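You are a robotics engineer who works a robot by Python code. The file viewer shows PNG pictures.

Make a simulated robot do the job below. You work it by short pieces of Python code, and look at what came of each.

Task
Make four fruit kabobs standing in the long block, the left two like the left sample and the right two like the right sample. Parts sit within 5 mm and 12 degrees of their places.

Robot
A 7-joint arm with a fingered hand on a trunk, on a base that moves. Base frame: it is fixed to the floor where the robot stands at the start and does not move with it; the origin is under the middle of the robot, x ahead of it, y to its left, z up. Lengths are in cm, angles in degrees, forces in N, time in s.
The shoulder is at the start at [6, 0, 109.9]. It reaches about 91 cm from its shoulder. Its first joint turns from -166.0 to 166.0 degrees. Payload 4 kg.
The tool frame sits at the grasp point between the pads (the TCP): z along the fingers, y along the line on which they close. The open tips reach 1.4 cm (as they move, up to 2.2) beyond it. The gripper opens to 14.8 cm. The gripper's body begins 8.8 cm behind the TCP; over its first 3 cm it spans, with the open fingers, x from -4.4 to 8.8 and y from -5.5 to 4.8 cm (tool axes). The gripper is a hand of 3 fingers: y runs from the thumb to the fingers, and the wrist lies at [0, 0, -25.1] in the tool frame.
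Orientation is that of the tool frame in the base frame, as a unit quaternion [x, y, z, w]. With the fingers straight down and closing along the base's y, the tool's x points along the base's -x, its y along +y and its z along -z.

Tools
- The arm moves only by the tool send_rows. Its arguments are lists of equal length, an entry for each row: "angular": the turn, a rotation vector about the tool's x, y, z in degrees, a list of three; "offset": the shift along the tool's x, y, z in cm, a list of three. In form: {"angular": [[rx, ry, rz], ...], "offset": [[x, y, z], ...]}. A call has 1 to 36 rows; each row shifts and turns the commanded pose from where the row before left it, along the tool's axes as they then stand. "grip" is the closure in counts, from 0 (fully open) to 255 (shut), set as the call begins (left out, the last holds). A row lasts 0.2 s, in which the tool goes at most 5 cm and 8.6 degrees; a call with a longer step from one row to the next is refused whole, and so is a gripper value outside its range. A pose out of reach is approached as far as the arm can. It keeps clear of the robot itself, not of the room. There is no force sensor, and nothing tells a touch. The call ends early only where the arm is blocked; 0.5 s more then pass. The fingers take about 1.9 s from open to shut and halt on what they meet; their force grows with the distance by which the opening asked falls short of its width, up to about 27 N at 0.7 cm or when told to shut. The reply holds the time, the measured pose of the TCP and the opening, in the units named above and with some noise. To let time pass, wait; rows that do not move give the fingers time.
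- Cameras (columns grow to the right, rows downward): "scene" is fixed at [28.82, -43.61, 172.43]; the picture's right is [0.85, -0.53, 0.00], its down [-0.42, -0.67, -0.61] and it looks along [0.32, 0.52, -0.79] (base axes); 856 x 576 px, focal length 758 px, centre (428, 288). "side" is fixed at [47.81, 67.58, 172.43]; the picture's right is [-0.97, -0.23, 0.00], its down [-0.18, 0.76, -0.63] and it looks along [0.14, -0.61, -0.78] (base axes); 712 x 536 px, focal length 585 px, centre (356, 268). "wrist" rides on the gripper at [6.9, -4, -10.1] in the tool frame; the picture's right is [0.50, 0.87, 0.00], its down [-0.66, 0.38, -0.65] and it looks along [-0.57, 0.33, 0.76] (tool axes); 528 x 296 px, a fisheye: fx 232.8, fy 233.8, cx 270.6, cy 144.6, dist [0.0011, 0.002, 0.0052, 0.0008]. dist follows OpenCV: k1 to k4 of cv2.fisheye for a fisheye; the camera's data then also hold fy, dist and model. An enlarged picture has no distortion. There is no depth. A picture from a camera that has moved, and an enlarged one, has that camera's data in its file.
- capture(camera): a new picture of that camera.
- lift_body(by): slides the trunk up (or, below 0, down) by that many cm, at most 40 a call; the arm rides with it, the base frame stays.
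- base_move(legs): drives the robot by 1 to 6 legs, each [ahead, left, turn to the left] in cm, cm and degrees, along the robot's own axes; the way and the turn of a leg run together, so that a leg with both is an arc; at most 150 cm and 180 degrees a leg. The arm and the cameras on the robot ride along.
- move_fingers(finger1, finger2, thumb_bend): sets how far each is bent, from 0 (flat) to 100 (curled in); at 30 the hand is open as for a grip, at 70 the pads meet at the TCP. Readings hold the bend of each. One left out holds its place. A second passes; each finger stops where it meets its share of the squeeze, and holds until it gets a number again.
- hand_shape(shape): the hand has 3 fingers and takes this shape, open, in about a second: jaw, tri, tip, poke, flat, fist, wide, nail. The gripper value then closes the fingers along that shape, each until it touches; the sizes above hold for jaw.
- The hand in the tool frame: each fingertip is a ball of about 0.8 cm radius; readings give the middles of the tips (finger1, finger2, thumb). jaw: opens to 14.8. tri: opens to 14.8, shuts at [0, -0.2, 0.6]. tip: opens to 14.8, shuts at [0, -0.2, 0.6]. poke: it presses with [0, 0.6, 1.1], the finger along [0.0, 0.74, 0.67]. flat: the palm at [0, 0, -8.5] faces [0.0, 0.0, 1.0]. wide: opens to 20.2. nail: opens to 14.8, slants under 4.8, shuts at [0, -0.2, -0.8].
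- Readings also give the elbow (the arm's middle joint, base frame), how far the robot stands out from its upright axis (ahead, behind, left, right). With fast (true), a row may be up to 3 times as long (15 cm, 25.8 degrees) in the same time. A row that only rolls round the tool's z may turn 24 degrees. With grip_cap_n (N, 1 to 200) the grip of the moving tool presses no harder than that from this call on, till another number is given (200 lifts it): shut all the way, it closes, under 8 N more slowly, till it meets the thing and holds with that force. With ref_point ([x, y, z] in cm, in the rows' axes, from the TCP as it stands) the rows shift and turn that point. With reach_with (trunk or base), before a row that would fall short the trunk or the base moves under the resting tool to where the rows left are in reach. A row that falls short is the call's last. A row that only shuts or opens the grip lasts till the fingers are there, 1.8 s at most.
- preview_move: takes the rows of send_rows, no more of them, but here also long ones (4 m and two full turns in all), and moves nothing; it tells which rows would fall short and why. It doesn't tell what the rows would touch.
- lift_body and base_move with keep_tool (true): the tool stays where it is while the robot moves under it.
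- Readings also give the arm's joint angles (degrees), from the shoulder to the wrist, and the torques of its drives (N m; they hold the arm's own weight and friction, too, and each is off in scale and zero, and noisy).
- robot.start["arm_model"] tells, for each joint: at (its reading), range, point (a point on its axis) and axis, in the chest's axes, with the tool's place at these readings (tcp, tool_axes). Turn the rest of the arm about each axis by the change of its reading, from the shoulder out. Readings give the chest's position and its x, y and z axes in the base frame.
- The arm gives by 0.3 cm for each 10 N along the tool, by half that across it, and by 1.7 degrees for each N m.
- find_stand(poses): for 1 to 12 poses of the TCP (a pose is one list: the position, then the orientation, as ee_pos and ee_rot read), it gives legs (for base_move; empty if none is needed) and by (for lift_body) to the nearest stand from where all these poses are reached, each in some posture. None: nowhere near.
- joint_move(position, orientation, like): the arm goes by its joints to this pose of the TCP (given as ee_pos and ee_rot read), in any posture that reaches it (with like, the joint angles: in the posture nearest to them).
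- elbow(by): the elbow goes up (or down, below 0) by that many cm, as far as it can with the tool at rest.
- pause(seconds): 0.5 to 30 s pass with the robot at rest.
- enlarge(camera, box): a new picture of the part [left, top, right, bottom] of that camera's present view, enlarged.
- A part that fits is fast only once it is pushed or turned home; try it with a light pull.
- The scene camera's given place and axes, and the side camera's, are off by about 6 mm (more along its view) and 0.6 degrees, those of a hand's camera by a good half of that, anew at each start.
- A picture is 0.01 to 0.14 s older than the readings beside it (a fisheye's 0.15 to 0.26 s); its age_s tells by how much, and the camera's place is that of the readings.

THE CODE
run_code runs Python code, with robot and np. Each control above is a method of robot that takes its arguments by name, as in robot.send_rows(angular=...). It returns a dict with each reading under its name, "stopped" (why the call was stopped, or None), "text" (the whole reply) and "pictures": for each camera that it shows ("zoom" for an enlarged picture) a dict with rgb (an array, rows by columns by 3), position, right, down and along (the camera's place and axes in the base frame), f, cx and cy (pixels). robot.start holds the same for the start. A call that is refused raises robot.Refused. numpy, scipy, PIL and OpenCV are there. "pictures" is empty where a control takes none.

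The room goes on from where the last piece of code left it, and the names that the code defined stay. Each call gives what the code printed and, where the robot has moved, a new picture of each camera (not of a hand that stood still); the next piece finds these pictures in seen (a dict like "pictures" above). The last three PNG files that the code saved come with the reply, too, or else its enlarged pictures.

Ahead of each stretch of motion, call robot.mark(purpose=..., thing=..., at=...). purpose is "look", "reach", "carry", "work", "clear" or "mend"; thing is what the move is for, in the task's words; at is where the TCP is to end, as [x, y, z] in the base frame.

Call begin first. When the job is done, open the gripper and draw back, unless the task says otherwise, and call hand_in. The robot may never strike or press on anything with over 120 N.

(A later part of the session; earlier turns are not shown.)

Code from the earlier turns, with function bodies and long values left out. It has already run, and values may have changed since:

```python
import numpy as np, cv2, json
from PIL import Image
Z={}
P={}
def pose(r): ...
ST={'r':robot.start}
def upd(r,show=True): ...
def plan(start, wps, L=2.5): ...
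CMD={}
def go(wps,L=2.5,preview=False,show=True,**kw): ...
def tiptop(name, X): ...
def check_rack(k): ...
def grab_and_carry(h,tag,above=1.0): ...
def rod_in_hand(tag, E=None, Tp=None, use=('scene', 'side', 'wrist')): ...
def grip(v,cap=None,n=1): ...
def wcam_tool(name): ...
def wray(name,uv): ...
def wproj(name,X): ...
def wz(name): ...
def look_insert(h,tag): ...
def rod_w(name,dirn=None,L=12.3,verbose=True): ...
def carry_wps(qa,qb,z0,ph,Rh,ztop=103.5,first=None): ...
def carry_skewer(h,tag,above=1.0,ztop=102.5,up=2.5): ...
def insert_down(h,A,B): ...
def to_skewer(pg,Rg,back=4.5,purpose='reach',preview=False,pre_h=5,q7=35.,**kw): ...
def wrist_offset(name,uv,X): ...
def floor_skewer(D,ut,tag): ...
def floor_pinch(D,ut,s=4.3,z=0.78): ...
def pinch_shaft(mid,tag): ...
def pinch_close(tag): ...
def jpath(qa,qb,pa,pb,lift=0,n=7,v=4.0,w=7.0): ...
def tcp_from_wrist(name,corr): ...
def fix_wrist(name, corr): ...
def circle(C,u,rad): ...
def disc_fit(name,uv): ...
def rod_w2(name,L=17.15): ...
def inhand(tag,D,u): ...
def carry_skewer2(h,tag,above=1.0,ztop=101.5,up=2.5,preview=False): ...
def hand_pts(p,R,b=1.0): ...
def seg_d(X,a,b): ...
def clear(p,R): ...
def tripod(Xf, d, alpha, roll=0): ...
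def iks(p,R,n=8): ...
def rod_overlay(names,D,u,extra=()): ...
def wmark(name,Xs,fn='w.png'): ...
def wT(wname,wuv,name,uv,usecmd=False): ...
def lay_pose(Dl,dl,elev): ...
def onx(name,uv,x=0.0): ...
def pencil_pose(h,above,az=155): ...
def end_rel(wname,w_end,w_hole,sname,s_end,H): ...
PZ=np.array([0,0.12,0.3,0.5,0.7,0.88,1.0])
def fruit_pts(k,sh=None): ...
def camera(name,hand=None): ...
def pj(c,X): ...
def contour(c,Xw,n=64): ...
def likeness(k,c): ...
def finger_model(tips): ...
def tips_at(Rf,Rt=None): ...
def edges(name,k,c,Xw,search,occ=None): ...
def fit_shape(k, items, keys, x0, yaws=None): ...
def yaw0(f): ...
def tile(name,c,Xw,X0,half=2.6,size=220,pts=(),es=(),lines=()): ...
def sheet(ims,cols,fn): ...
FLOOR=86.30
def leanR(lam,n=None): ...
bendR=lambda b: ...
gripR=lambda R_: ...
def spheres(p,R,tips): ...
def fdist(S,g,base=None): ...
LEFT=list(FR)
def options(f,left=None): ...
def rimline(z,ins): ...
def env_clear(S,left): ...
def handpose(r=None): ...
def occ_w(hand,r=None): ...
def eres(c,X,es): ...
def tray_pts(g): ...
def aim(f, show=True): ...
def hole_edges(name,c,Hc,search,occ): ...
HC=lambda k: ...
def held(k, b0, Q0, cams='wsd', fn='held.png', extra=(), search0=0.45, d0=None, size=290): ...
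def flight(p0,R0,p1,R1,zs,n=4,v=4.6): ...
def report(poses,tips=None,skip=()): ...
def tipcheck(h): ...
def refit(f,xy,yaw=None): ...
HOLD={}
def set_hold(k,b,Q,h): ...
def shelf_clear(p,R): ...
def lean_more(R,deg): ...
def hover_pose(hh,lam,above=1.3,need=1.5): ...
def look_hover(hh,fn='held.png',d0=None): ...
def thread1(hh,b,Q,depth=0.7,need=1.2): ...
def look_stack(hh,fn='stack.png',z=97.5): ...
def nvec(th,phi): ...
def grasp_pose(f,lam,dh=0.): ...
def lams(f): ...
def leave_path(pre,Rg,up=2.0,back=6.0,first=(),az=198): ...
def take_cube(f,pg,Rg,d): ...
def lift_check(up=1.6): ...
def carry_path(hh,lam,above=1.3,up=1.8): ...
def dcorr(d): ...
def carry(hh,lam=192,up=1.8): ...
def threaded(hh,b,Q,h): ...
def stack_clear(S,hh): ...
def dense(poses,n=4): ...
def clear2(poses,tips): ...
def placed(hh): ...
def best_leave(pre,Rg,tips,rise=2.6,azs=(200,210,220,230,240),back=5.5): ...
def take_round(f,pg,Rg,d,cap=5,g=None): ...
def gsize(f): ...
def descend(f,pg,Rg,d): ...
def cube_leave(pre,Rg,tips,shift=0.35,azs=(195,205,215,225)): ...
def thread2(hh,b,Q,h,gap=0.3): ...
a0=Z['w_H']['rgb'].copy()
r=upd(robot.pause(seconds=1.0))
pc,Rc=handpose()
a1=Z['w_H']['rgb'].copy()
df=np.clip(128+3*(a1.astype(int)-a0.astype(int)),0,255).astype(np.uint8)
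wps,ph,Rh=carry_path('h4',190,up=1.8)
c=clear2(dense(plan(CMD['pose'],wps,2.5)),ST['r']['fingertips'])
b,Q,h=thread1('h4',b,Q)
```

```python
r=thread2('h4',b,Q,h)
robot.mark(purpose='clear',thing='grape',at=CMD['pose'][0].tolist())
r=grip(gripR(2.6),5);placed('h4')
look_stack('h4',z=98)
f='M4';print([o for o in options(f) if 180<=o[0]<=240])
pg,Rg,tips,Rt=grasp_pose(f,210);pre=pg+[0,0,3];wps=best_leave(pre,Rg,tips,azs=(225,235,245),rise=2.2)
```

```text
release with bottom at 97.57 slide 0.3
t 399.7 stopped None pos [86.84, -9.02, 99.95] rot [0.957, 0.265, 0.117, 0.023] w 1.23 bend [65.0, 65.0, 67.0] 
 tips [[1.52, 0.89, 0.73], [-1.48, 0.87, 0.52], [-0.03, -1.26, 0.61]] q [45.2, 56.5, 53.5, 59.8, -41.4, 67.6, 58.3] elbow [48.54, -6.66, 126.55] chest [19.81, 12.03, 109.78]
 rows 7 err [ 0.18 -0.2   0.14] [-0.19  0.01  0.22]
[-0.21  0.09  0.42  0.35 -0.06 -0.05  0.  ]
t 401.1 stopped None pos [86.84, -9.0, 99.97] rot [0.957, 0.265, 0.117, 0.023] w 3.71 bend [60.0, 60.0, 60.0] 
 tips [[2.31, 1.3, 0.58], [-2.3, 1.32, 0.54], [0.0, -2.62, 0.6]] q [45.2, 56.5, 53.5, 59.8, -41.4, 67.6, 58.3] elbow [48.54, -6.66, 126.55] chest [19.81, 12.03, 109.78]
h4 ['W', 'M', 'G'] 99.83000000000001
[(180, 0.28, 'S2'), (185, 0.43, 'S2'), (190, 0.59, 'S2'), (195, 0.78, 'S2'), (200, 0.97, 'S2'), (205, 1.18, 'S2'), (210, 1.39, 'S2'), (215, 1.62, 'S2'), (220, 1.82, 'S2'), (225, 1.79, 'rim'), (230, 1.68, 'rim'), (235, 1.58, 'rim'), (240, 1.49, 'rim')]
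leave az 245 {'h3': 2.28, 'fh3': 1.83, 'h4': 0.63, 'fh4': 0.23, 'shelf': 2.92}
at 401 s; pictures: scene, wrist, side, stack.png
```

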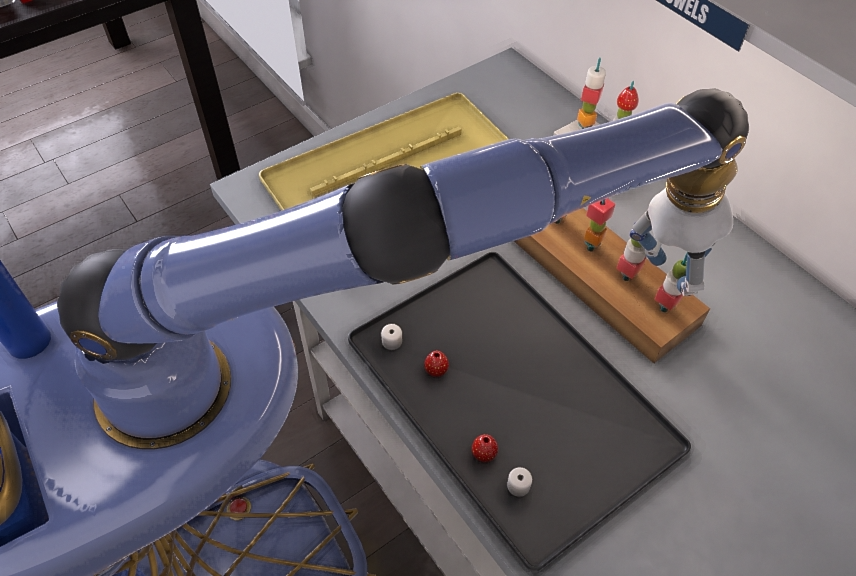

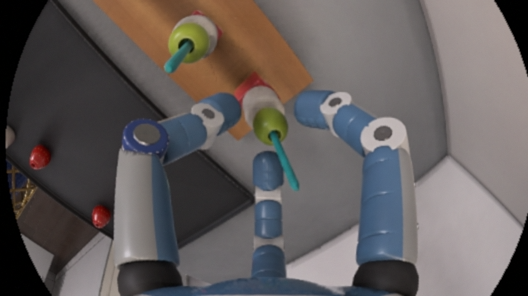

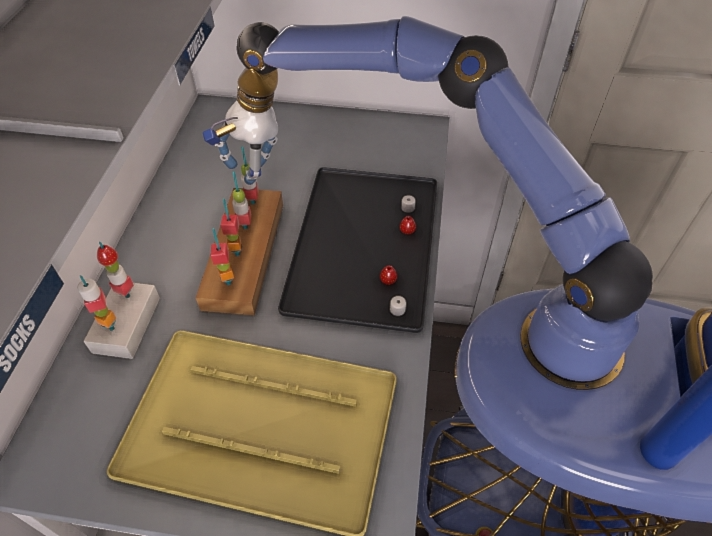

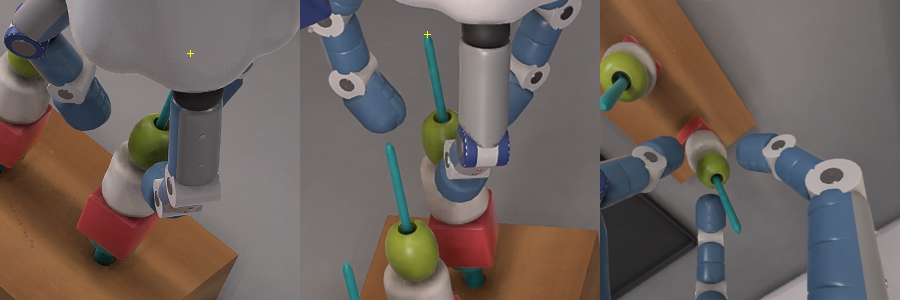

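```python
wps=best_leave(pre,Rg,tips,azs=(248,),rise=2.4);report(plan(CMD['pose'],wps,2.0),tips)
robot.mark(purpose='reach',thing='marshmallow',at=pg.tolist())
r=go(wps,L=2.0)
d=aim(f)
look_stack('h4')
```

```text
leave az 248 {'h3': 2.28, 'fh3': 1.83, 'h4': 0.69, 'fh4': 0.23, 'shelf': 2.82}
{'h3': 2.3, 'h4': 0.8, 'h2': 7.6, 'h1': 13.2, 'shelf': 2.8, 'fruit': 1.0}
t 404.2 stopped None pos [57.23, -18.37, 91.41] rot [0.932, 0.339, 0.127, -0.02] w 3.71 bend [60.0, 60.0, 60.0] 
 tips [[2.31, 1.3, 0.58], [-2.3, 1.32, 0.54], [0.0, -2.62, 0.6]] q [100.6, 47.2, 64.5, 112.5, -39.6, 45.7, 31.9] elbow [24.57, -13.94, 131.85] chest [19.79, 12.03, 109.83]
 rows 13 err [ 0.11 -0.06  0.03] [-0.09 -0.37 -0.06]
hand error [ 0.14 -0.08 -0.14] reading [ 0.11 -0.06  0.03] [('M4', 46), ('S2', 64)] mad 0.007
at 404 s; pictures: scene, wrist, side, aim.png, stack.png
```

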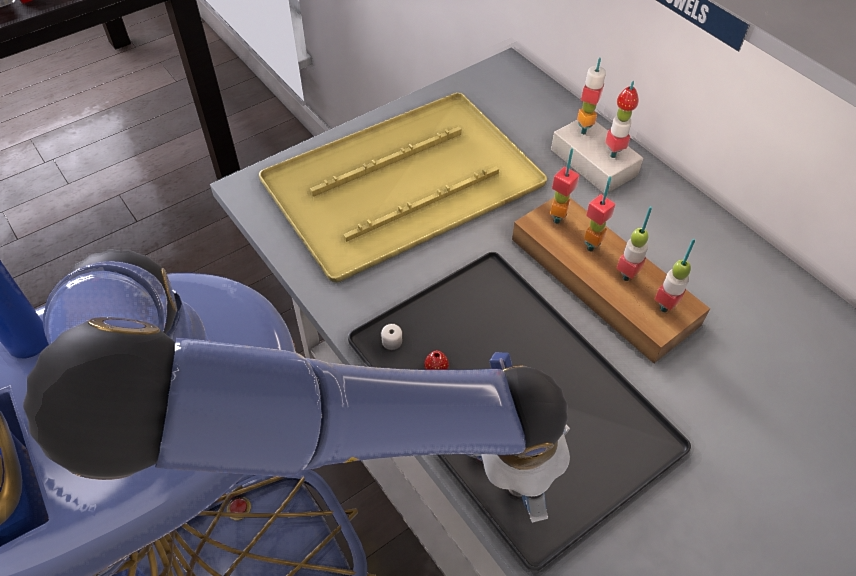

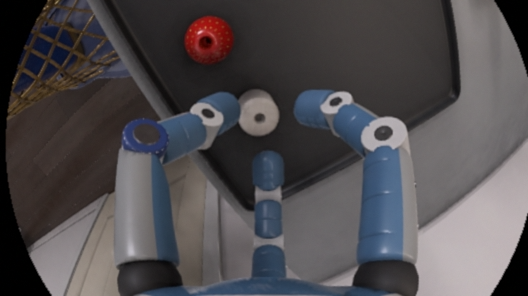

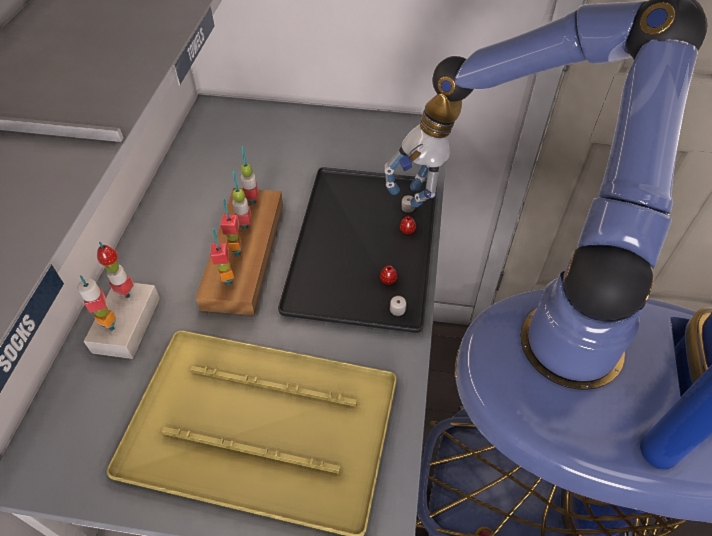

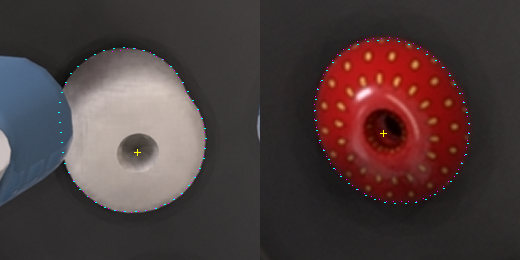

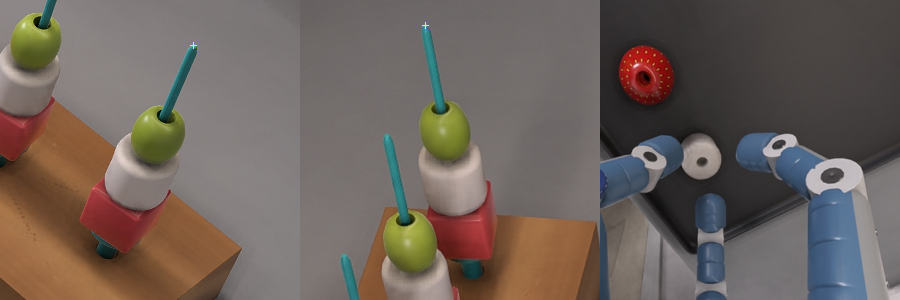

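```python
dd=d.copy();dd[:2]*=0.85;dd[2]=-0.1
b,Q,h=take_round(f,pg,Rg,dd)
```

```text
t 405.5 stopped None pos [57.11, -18.48, 88.4] rot [0.932, 0.339, 0.126, -0.02] w 3.71 bend [60.0, 60.0, 60.0] 
 tips [[2.31, 1.3, 0.58], [-2.3, 1.32, 0.54], [0.0, -2.62, 0.6]] q [98.3, 49.0, 60.5, 113.3, -42.0, 42.0, 32.8] elbow [25.22, -14.76, 130.71] chest [19.8, 12.03, 109.83]
 rows 5 err [ 0.11 -0.24 -0.08] [-0.13 -0.26 -0.06]
t 406.6 stopped None pos [57.11, -18.49, 88.41] rot [0.932, 0.339, 0.126, -0.02] w 2.56 bend [64.0, 64.0, 63.0] 
 tips [[1.64, 0.94, 0.58], [-1.68, 0.97, 0.48], [-0.08, -1.95, 0.58]] q [98.3, 49.0, 60.5, 113.3, -42.0, 42.0, 32.8] elbow [25.22, -14.76, 130.71] chest [19.8, 12.02, 109.83]
[-0.08, -11.64, 3.95, -3.37, 0.16, -0.19, 0.0]
held: bottom [ 57.41 -18.5   86.3 ] tilt [-0.2  0.7] shift [ 0.15 -0.25 -0.  ] hand err [ 0.12 -0.22  0.01] n [33, 0, 19] [24, 0, 24] mad 0.012
in tool: bottom [-0.35  0.11  2.18] axis [ 0.252  0.034 -0.967] lean 14.7
at 407 s; pictures: scene, wrist, side, held.png
```

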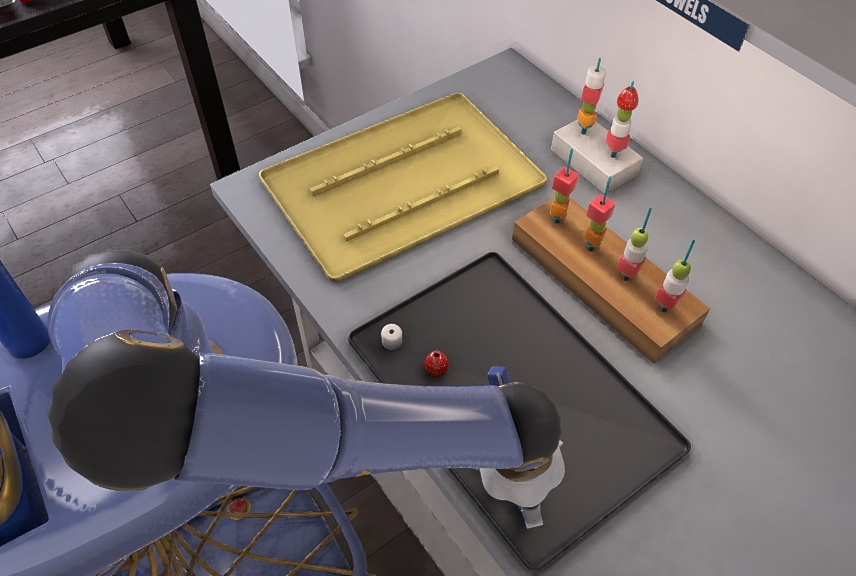

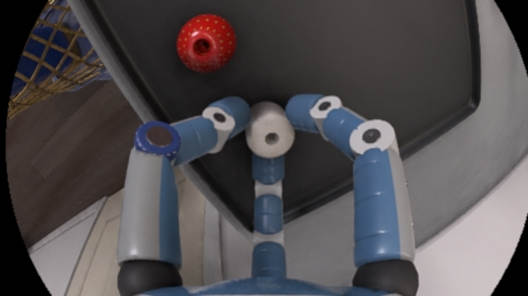

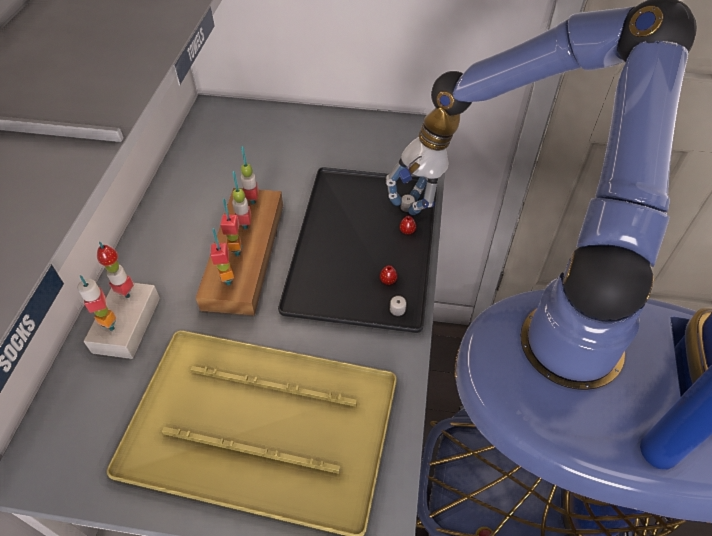

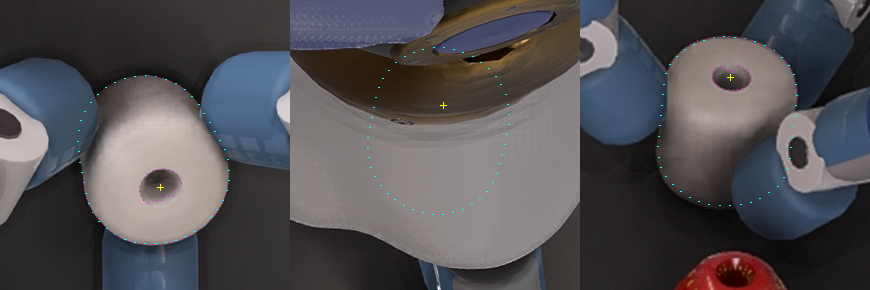

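```python
LEFT.remove(f)
wps,ph,Rh=carry_path('h2',192,up=4.0);poses=plan(CMD['pose'],wps,2.5);c=clear2(dense(poses),ST['r']['fingertips']);print(c)
fc=min(env_clear(spheres(p,R,ST['r']['fingertips']),LEFT)[0] for p,R in dense(poses));print(fc)
if min(c.values())>1.2 and fc>1: b,Q,h=carry('h2',lam=192,up=4.0)
```

```text
{'h2': 2.17, 'shelf': 2.5}
1.95
{'h3': 4.7, 'h4': 9.6, 'h2': 2.2, 'h1': 4.5, 'shelf': 2.5, 'fruit': 2.2}
piece clear {'h3': 4.6, 'h4': 10.0, 'h2': 0.8, 'h1': 5.5}
t 410.3 stopped None pos [85.44, 4.16, 107.73] rot [0.977, 0.168, 0.128, -0.003] w 2.4 bend [64.0, 64.0, 64.0] 
 tips [[1.71, 1.0, 0.58], [-1.73, 1.03, 0.67], [-0.05, -1.99, 0.6]] q [39.3, 43.7, 55.2, 69.2, -34.8, 68.8, 81.8] elbow [46.94, -1.33, 132.88] chest [19.81, 12.03, 109.81]
 rows 15 err [ 0.12 -0.23 -0.05] [-0.18 -0.02 -0.22]
held: bottom [ 85.82   4.27 105.63] tilt [-3.3 -1. ] shift [ 0.17 -0.03  0.04] hand err [ 0.15 -0.03 -0.03] n [41, 12, 11] [24, 0, 0] mad 0.008
offset from tip [ 0.24 -0.01  1.34]
in tool: bottom [-0.24  0.11  2.13] axis [ 0.193  0.032 -0.981] lean 11.3
slip [ 0.11  0.   -0.05]
at 410 s; pictures: scene, wrist, side, held.png
```

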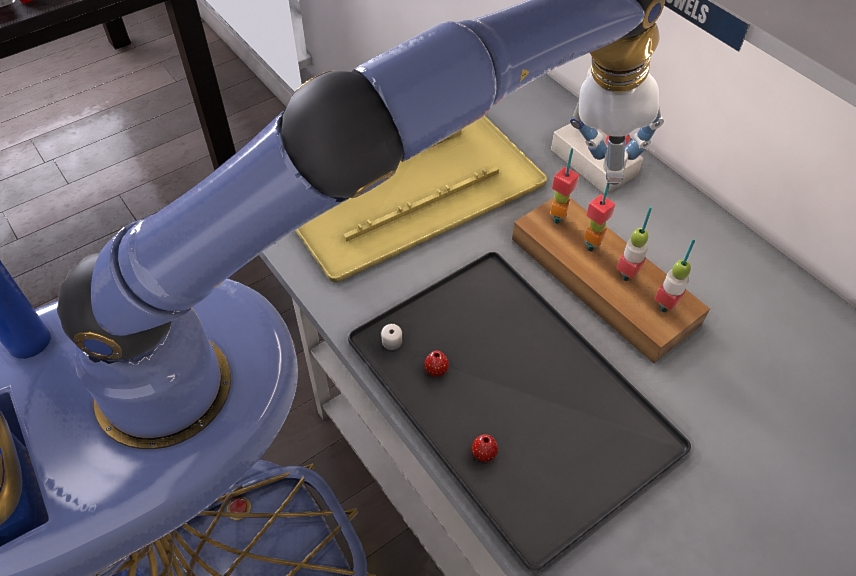

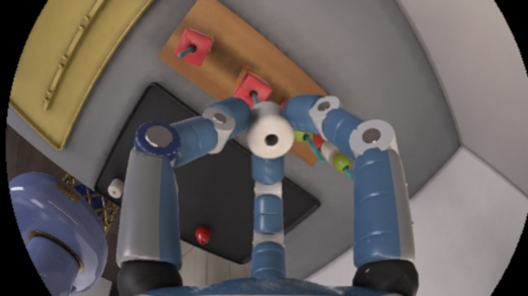

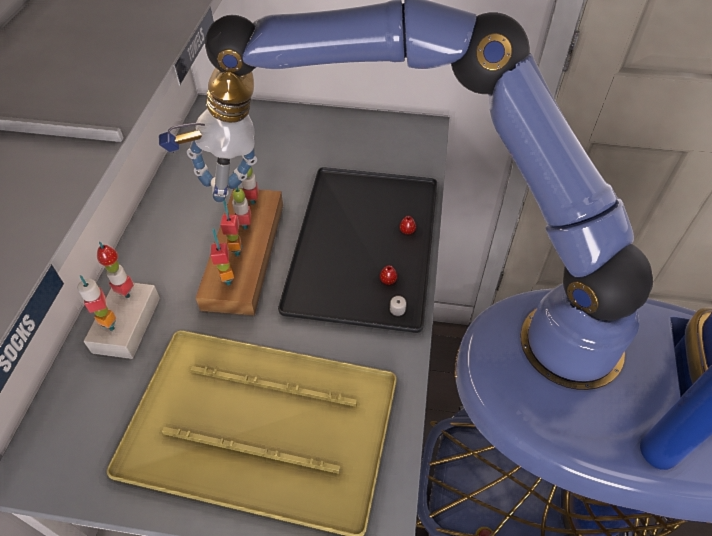

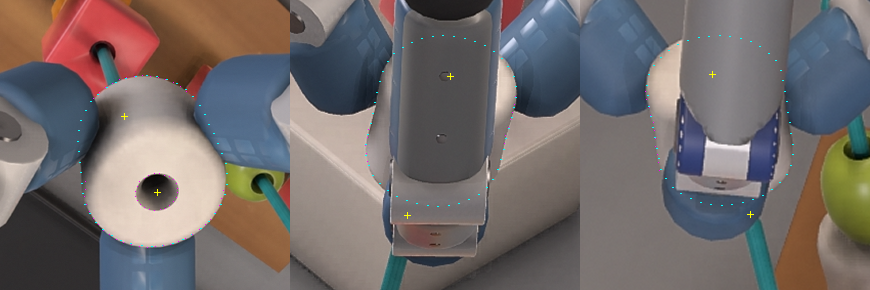

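```python
b,Q,h=thread1('h2',b,Q)
if threaded('h2',b,Q,h):
    r=thread2('h2',b,Q,h)
    robot.mark(purpose='clear',thing='marshmallow',at=CMD['pose'][0].tolist())
    r=grip(gripR(2.6),5);placed('h2')
    look_stack('h2',z=99)
    f='M1';print([o for o in options(f) if 190<=o[0]<=230])
    pg,Rg,tips,Rt=grasp_pose(f,208);pre=pg+[0,0,3];wps=best_leave(pre,Rg,tips,rise=2.8);go(wps,L=2.0,preview=True)
```

```text
extra lean 0.25 move [-0.24  0.01 -0.89]
t 411.6 stopped None pos [85.44, 4.34, 105.83] rot [0.98, 0.169, 0.101, -0.001] w 2.4 bend [64.0, 64.0, 64.0] 
 tips [[1.71, 1.0, 0.58], [-1.73, 1.03, 0.67], [-0.05, -1.99, 0.6]] q [36.9, 45.7, 53.1, 67.8, -35.6, 70.6, 81.9] elbow [47.95, -1.0, 131.69] chest [19.81, 12.04, 109.81]
 rows 5 err [ 0.24 -0.09  0.07] [-0.02 -0.04 -0.18]
[-0.6   0.06 -0.29 -0.2  -0.04  0.05  0.08]
held: bottom [ 85.6    4.23 103.58] tilt [-0.3 -0.2] shift [ 0.16 -0.09 -0.05] hand err [ 0.17 -0.09 -0.05] n [39, 14, 12] [24, 0, 0] mad 0.007
offset from tip [ 0.02 -0.05 -0.71] slip in tool [-0.   -0.    0.01]
threaded True 0.1
release with bottom at 99.73 slide 0.3
t 413.0 stopped None pos [85.23, 4.31, 101.86] rot [0.98, 0.169, 0.101, -0.001] w 2.4 bend [64.0, 64.0, 64.0] 
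 tips [[1.71, 1.0, 0.58], [-1.73, 1.03, 0.67], [-0.05, -1.99, 0.6]] q [37.9, 47.8, 53.0, 72.1, -38.0, 65.7, 83.9] elbow [48.75, -1.64, 130.85] chest [19.82, 12.03, 109.77]
 rows 5 err [ 0.04 -0.16 -0.06] [-0.02 -0.04 -0.18]
[-0.18 -0.22  0.52  0.02  0.02  0.08 -0.07]
t 414.3 stopped None pos [85.22, 4.33, 101.89] rot [0.98, 0.169, 0.101, -0.001] w 3.52 bend [60.0, 60.0, 61.0] 
 tips [[2.31, 1.29, 0.58], [-2.14, 1.27, 0.57], [-0.06, -2.65, 0.57]] q [37.9, 47.8, 53.0, 72.1, -38.0, 65.7, 83.9] elbow [48.75, -1.64, 130.85] chest [19.81, 12.04, 109.77]
h2 ['O', 'G', 'W', 'M'] 101.98
[(190, 0.82, 'rim'), (195, 0.88, 'rim'), (200, 0.96, 'rim'), (205, 1.06, 'rim'), (210, 1.17, 'rim'), (215, 1.3, 'rim'), (220, 1.4, 'rim'), (225, 1.27, 'rim'), (230, 1.16, 'rim')]
leave az 240 {'h3': 2.28, 'h2': 0.98, 'fh2': 0.01, 'h1': 1.51, 'fh1': 2.2, 'shelf': 1.45}
14 rows: would fall short: row 13 (row 13: joint 4 at its end (1 is at the shoulder); short by 0.8 cm and 0.0 degrees; the last pose is in reach with the trunk moved by -5.0 cm; with reach_with the robot looks for a place from which the rows are in reach)
fingertips at the last pose, as now bent (base frame): [[57.3, 7.6, 91.4], [53.9, 4.9, 90.3], [53.2, 9.3, 90.6]]
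at 414 s; pictures: scene, wrist, side, held.png, stack.png
```

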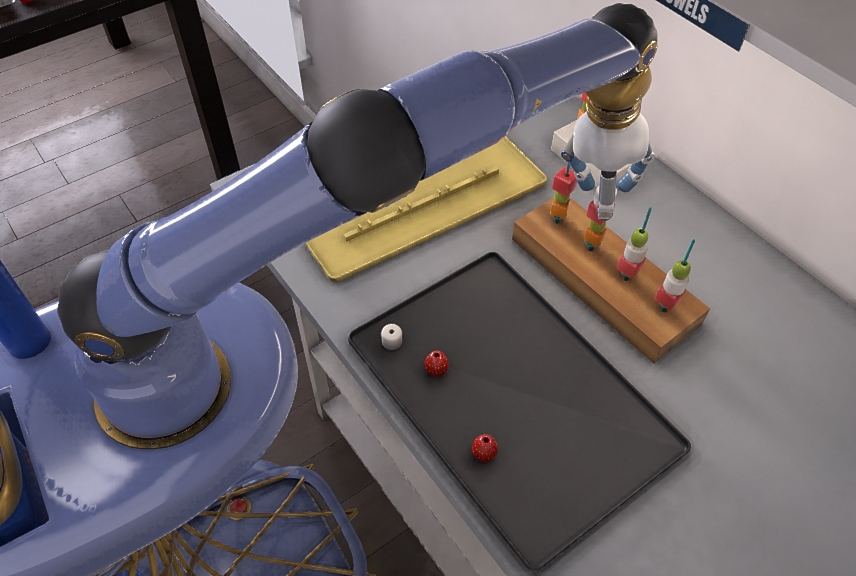

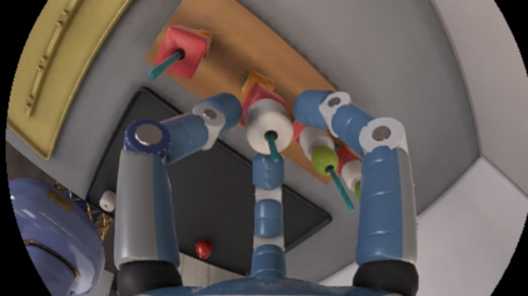

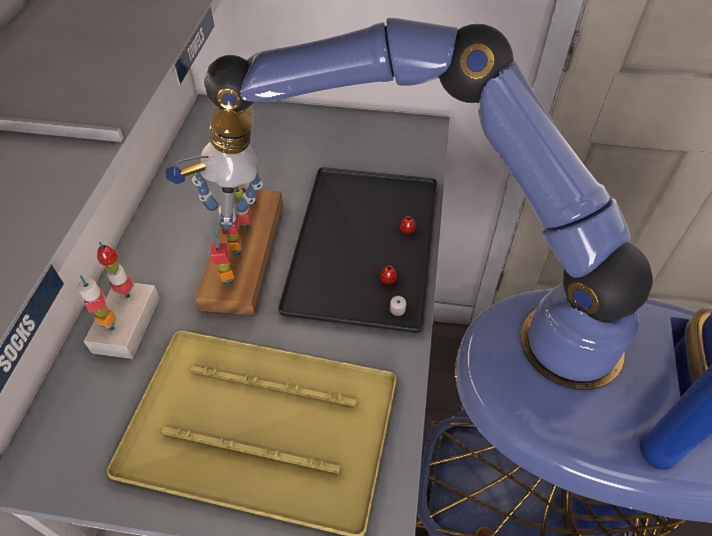

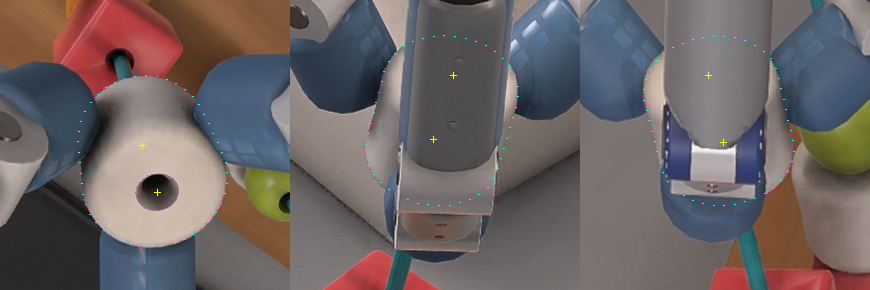

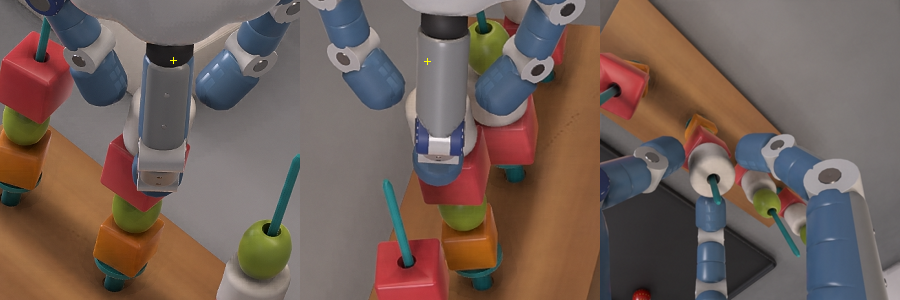

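```python
print([o for o in options(f) if 225<=o[0]<=270])
for lam in (230,240):
    pg,Rg,tips,Rt=grasp_pose(f,lam);pre=pg+[0,0,3];wps=best_leave(pre,Rg,tips,rise=3.0,azs=(225,));go(wps+[(pg,Rg,1.5)],L=2.0,preview=True);report(plan(CMD['pose'],wps,2.0),tips)
    print(np.linalg.norm(pg-25.1*Rg[:,2]-[25.8,12.05,109.8]))
```

```text
[(225, 1.27, 'rim'), (230, 1.16, 'rim'), (235, 1.06, 'rim'), (240, 0.98, 'rim'), (245, 0.89, 'S1'), (250, 0.63, 'S1'), (255, 0.45, 'S1'), (260, 0.38, 'S1'), (265, 0.45, 'S1'), (270, 0.64, 'S1')]
leave az 225 {'h2': 0.73, 'fh2': 0.01, 'h1': 1.51, 'fh1': 2.2, 'shelf': 1.43}
16 rows: every row is in reach
fingertips at the last pose, as now bent (base frame): [[57.0, 8.5, 88.4], [54.8, 4.7, 87.3], [52.5, 8.5, 87.6]]
{'h3': 3.2, 'h4': 9.6, 'h2': 0.7, 'h1': 1.6, 'shelf': 1.4, 'fruit': 1.0}
26.64511348460431
leave az 225 {'h2': 0.72, 'fh2': 0.01, 'h1': 1.51, 'fh1': 2.21, 'shelf': 1.45}
16 rows: every row is in reach
fingertips at the last pose, as now bent (base frame): [[56.7, 8.8, 88.4], [55.3, 4.7, 87.3], [52.3, 8.1, 87.6]]
{'h3': 3.2, 'h4': 9.6, 'h2': 0.8, 'h1': 1.6, 'shelf': 1.4, 'fruit': 1.0}
27.729747834135487
at 414 s; pictures: scene, wrist, side
```

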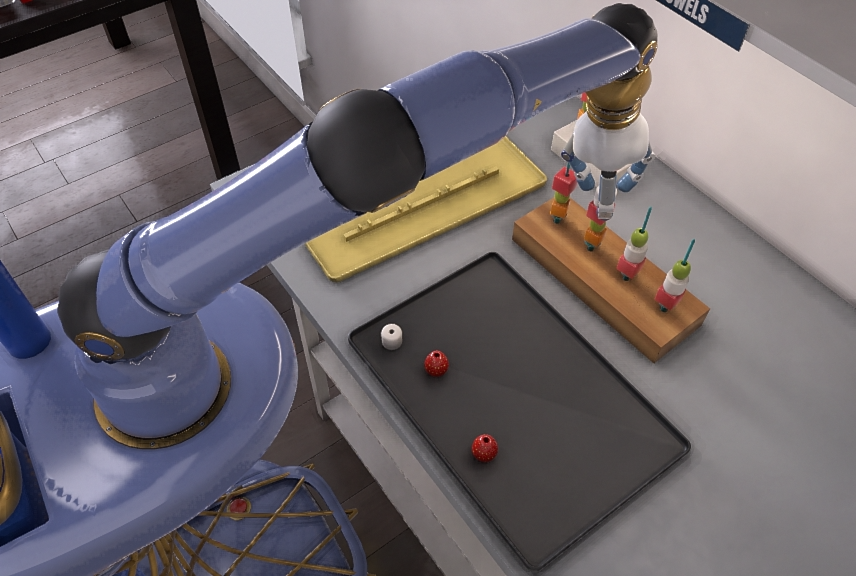

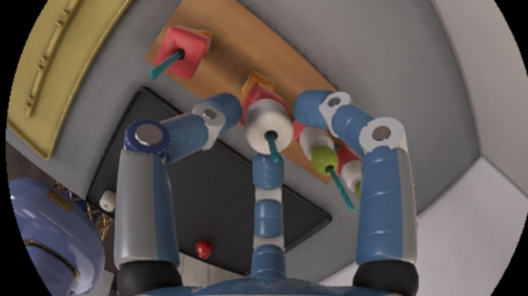

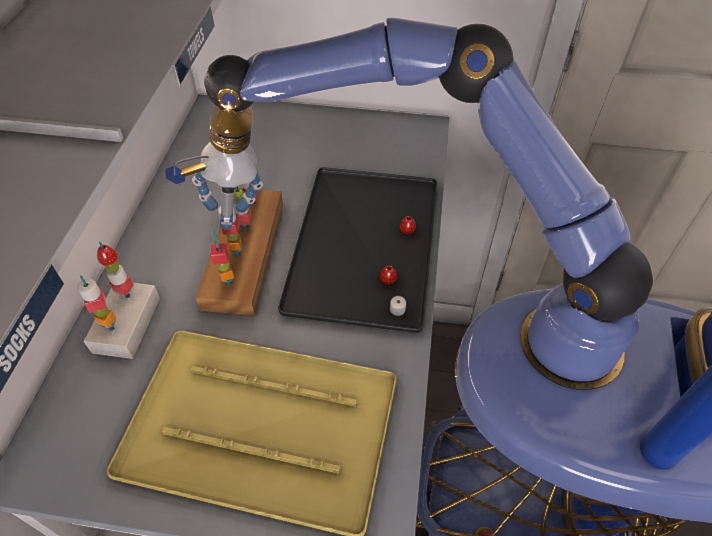

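```python
pg,Rg,tips,Rt=grasp_pose(f,237);pre=pg+[0,0,3];wps=best_leave(pre,Rg,tips,rise=3.0,azs=(228,))
robot.mark(purpose='reach',thing='marshmallow',at=pg.tolist())
r=go(wps,L=2.0)
d=aim(f)
look_stack('h2')
```

```text
leave az 228 {'h2': 0.78, 'fh2': 0.01, 'h1': 1.51, 'fh1': 2.2, 'shelf': 1.43}
t 417.4 stopped None pos [54.54, 7.28, 91.32] rot [0.827, 0.547, 0.119, -0.048] w 3.58 bend [60.0, 60.0, 60.0] 
 tips [[2.31, 1.29, 0.58], [-2.32, 1.26, 0.65], [-0.06, -2.65, 0.57]] q [92.0, 34.0, 79.9, 143.5, -40.5, 30.8, 42.8] elbow [28.61, -7.38, 137.59] chest [19.8, 12.04, 109.86]
 rows 14 err [-0.    0.03 -0.06] [-0.01 -0.46 -0.09]
hand error [ 0.1  -0.07  0.01] reading [-0.    0.03 -0.06] [('M1', 55), ('S1', 26)] mad 0.006
at 417 s; pictures: scene, wrist, side, aim.png, stack.png
```

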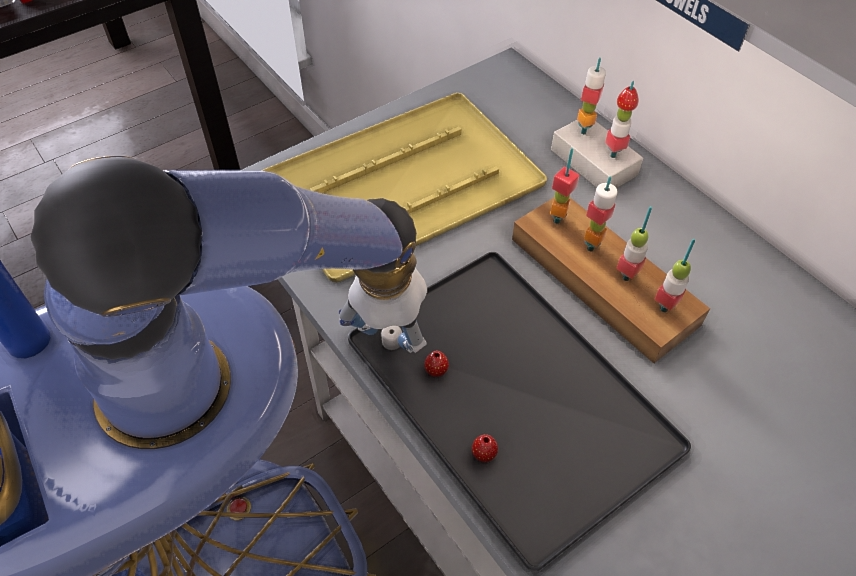

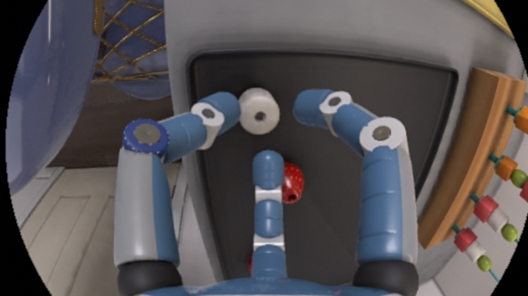

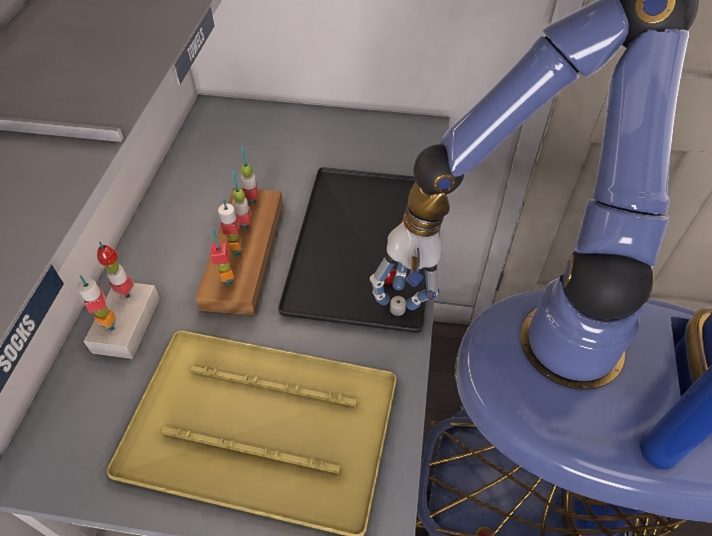

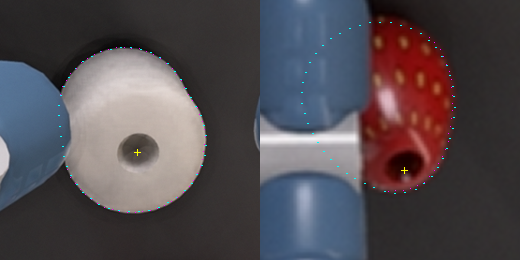

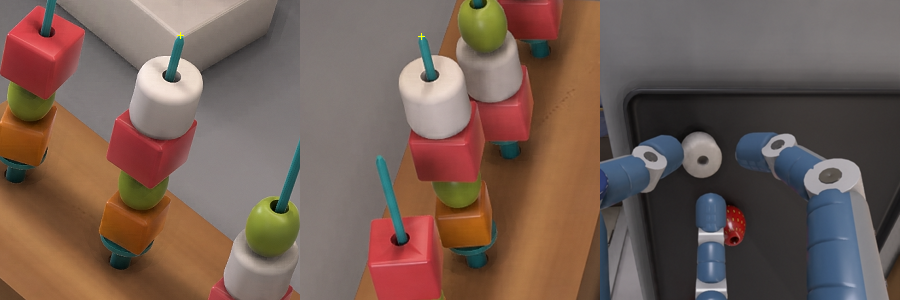

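```python
dd=d.copy();dd[:2]*=0.9;dd[2]=-0.02
b,Q,h=take_round(f,pg,Rg,dd)
```

```text
t 418.7 stopped None pos [54.61, 7.17, 88.43] rot [0.828, 0.546, 0.119, -0.047] w 3.55 bend [60.0, 60.0, 60.0] 
 tips [[2.31, 1.29, 0.58], [-2.18, 1.31, 0.53], [-0.06, -2.65, 0.57]] q [83.9, 34.9, 69.6, 144.2, -47.1, 25.3, 47.2] elbow [31.54, -7.71, 137.11] chest [19.79, 12.03, 109.85]
 rows 5 err [ 0.16 -0.15  0.03] [-0.09 -0.5  -0.26]
t 419.8 stopped None pos [54.61, 7.19, 88.4] rot [0.828, 0.546, 0.119, -0.047] w 2.37 bend [64.0, 64.0, 64.0] 
 tips [[1.7, 0.88, 0.65], [-1.66, 1.01, 0.6], [-0.04, -2.01, 0.54]] q [83.8, 34.9, 69.5, 144.2, -47.1, 25.3, 47.2] elbow [31.59, -7.6, 136.94] chest [19.8, 12.04, 109.84]
[-0.22, -7.04, 2.09, -2.58, 0.01, -0.28, -0.01]
held: bottom [54.75  7.32 86.5 ] tilt [-1.1 -0.7] shift [ 0.1  -0.08  0.2 ] hand err [ 0.19 -0.15  0.  ] n [40, 0, 24] [24, 0, 24] mad 0.011
in tool: bottom [-0.3  -0.06  1.89] axis [ 0.23   0.035 -0.973] lean 13.4
at 420 s; pictures: scene, wrist, side, held.png
```

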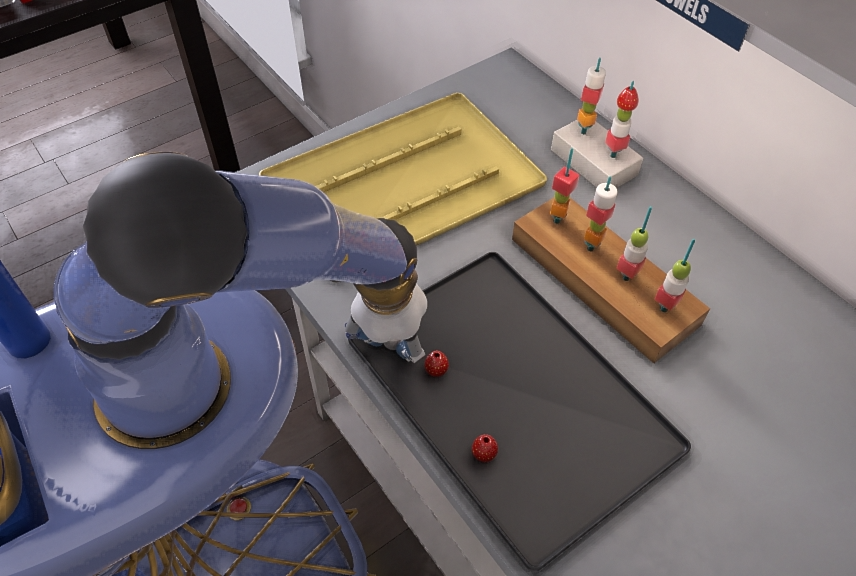

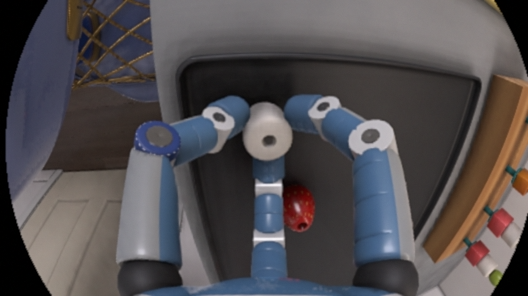

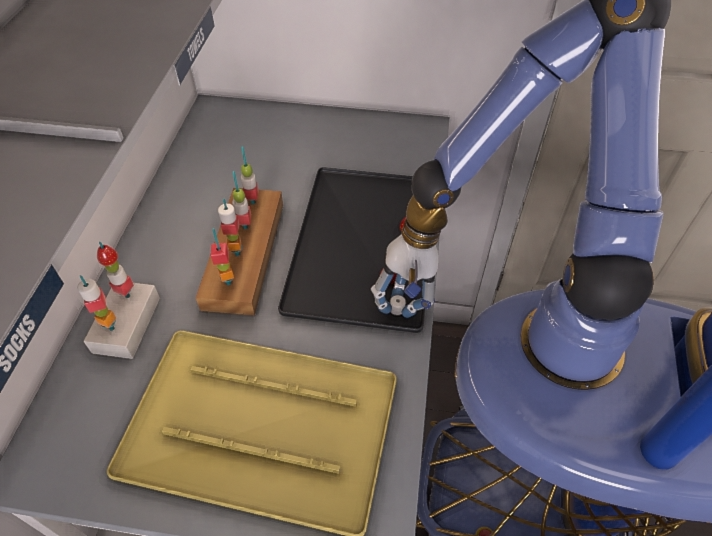

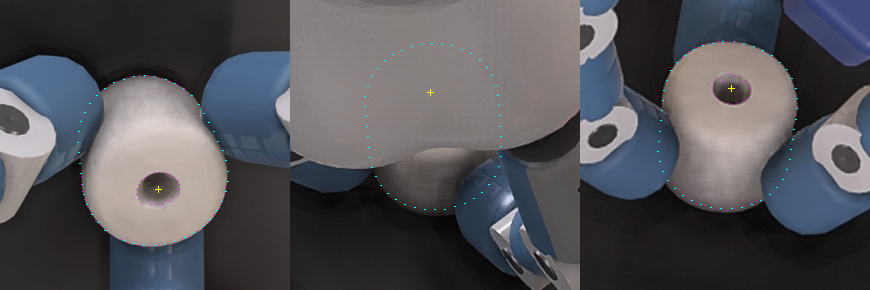

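```python
LEFT.remove(f)
wps,ph,Rh=carry_path('h1',192,up=3.5);poses=plan(CMD['pose'],wps,2.5);c=clear2(dense(poses),ST['r']['fingertips']);print(c)
fc=min(env_clear(spheres(p,R,ST['r']['fingertips']),LEFT)[0] for p,R in dense(poses));print(fc);go(wps,L=2.5,preview=True)
if min(c.values())>1.2 and fc>1: b,Q,h=carry('h1',lam=192,up=3.5)
```

```text
{'h1': 1.91, 'shelf': 2.08}
1.8
13 rows: every row is in reach
fingertips at the last pose, as now bent (base frame): [[86.6, 10.6, 107.3], [83.6, 9.4, 106.5], [84.2, 12.8, 106.8]]
{'h3': 11.1, 'h4': 17.1, 'h2': 5.0, 'h1': 1.9, 'shelf': 2.1, 'fruit': 2.3}
piece clear {'h3': 12.1, 'h4': 18.7, 'h2': 5.5, 'h1': 0.8}
t 423.1 stopped None pos [84.69, 10.91, 107.5] rot [0.977, 0.179, 0.117, -0.001] w 2.44 bend [65.0, 64.0, 63.0] 
 tips [[1.7, 0.88, 0.65], [-1.69, 0.97, 0.48], [0.01, -1.88, 0.61]] q [33.2, 41.4, 54.0, 72.8, -34.5, 68.0, 88.0] elbow [47.52, 1.51, 133.64] chest [19.81, 12.04, 109.83]
 rows 13 err [ 0.09 -0.08 -0.  ] [-0.3  -0.08  0.17]
held: bottom [ 84.77  11.   105.62] tilt [-2.3 -0.4] shift [-0.03 -0.04  0.03] hand err [ 0.04 -0.02 -0.04] n [39, 12, 12] [24, 0, 0] mad 0.008
offset from tip [ 0.03 -0.03  1.33]
in tool: bottom [-0.29 -0.05  1.83] axis [ 0.189  0.03  -0.981] lean 11.1
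slip [ 0.    0.   -0.06]
at 423 s; pictures: scene, wrist, side, held.png
```

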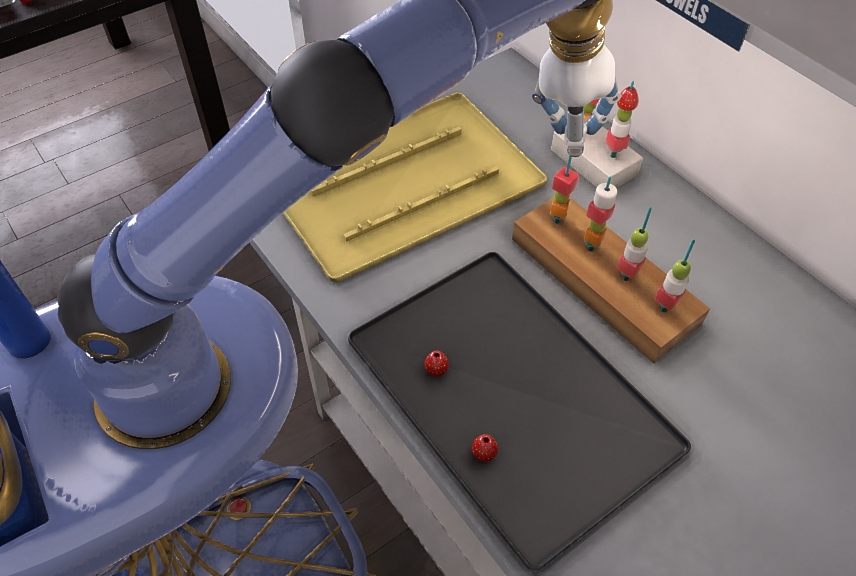

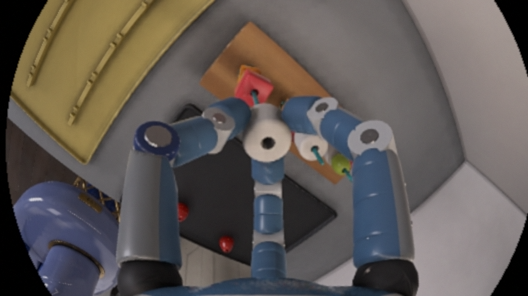

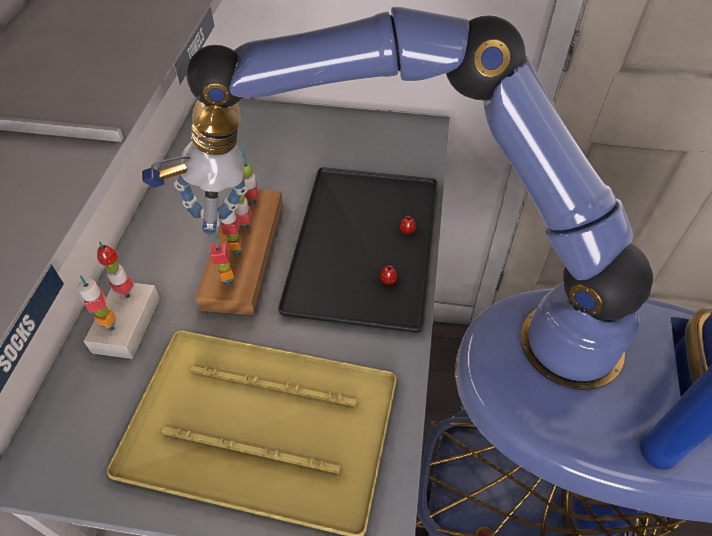

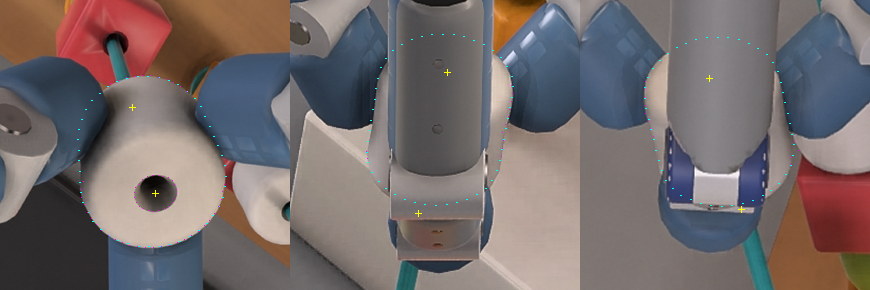

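```python
b,Q,h=thread1('h1',b,Q)
if threaded('h1',b,Q,h):
    r=thread2('h1',b,Q,h,gap=0.35)
    robot.mark(purpose='clear',thing='marshmallow',at=CMD['pose'][0].tolist())
    r=grip(gripR(2.75),5);placed('h1')
    look_stack('h1',z=99)
    f='S1';print([o for o in options(f) if 170<=o[0]<=215],PZ)
    pg,Rg,tips,Rt=grasp_pose(f,192);pre=pg+[0,0,3.6];wps=best_leave(pre,Rg,tips,rise=3.0);go(wps+[(pg,Rg,1.5)],L=2.0,preview=True)
    print((np.array(tips)@Rg.T+pg-[P[f][0],P[f][1],FLOOR]).round(2),(np.array(tips_at(2.1))@Rg.T+pg-[P[f][0],P[f][1],FLOOR]).round(2))
```

```text
extra lean 0.5 move [-0.02  0.03 -0.88]
t 424.4 stopped None pos [84.83, 10.9, 105.48] rot [0.978, 0.179, 0.103, -0.003] w 2.37 bend [65.0, 64.0, 63.0] 
 tips [[1.7, 0.88, 0.65], [-1.69, 0.97, 0.48], [-0.02, -1.93, 0.59]] q [32.4, 44.1, 54.0, 72.1, -36.3, 68.6, 88.7] elbow [48.71, 1.31, 132.38] chest [19.8, 12.05, 109.79]
 rows 5 err [ 0.19 -0.13 -0.  ] [-0.   -0.3   0.19]
[-0.18 -0.5  -0.1   0.54 -0.04 -0.03  0.07]
held: bottom [ 85.02  10.98 103.58] tilt [-1.2 -0.3] shift [ 0.29 -0.08 -0.05] hand err [ 0.28 -0.09 -0.05] n [40, 15, 13] [24, 0, 0] mad 0.008
offset from tip [ 0.28 -0.05 -0.71] slip in tool [0.02 0.   0.  ]
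threaded True 0.6
release with bottom at 99.78 slide 0.35
t 425.6 stopped None pos [84.49, 11.08, 101.74] rot [0.978, 0.179, 0.103, -0.003] w 2.31 bend [64.0, 64.0, 63.0] 
 tips [[1.7, 0.88, 0.65], [-1.69, 0.97, 0.48], [-0.02, -1.93, 0.59]] q [32.5, 45.2, 52.0, 77.0, -37.3, 62.8, 90.3] elbow [49.05, 0.68, 132.18] chest [19.8, 12.03, 109.79]
 rows 5 err [0.05 0.   0.06] [-0.   -0.3   0.19]
[-0.16 -0.16  0.15 -0.21 -0.03  0.04 -0.02]
t 426.8 stopped None pos [84.49, 11.07, 101.77] rot [0.978, 0.179, 0.103, -0.003] w 3.75 bend [60.0, 60.0, 60.0] 
 tips [[2.39, 1.41, 0.56], [-2.29, 1.32, 0.62], [0.07, -2.72, 0.61]] q [32.6, 45.1, 52.0, 77.0, -37.3, 62.8, 90.2] elbow [49.05, 0.68, 132.18] chest [19.81, 12.04, 109.79]
h1 ['O', 'G', 'W', 'M'] 101.98
[(170, 3.04, 'rim'), (175, 3.24, 'rim'), (180, 3.46, 'rim'), (185, 3.64, 'rim'), (190, 3.4, 'rim'), (195, 3.19, 'rim'), (200, 3.0, 'rim'), (205, 2.83, 'rim'), (210, 2.68, 'rim'), (215, 2.56, 'rim')] [0.   0.12 0.3  0.5  0.7  0.88 1.  ]
leave az 230 {'h2': 2.36, 'fh2': 2.61, 'h1': 1.05, 'fh1': 0.23, 'shelf': 1.59}
15 rows: every row is in reach
fingertips at the last pose, as now bent (base frame): [[60.4, 1.2, 88.3], [56.9, -1.9, 87.3], [56.0, 2.7, 87.2]]
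[[ 2.58  0.55  2.04]
 [-0.8  -2.58  1.02]
 [-1.78  2.03  1.02]] [[ 1.99  0.42  1.89]
 [-0.62 -1.99  1.1 ]
 [-1.37  1.57  1.1 ]]
at 427 s; pictures: scene, wrist, side, held.png, stack.png
```

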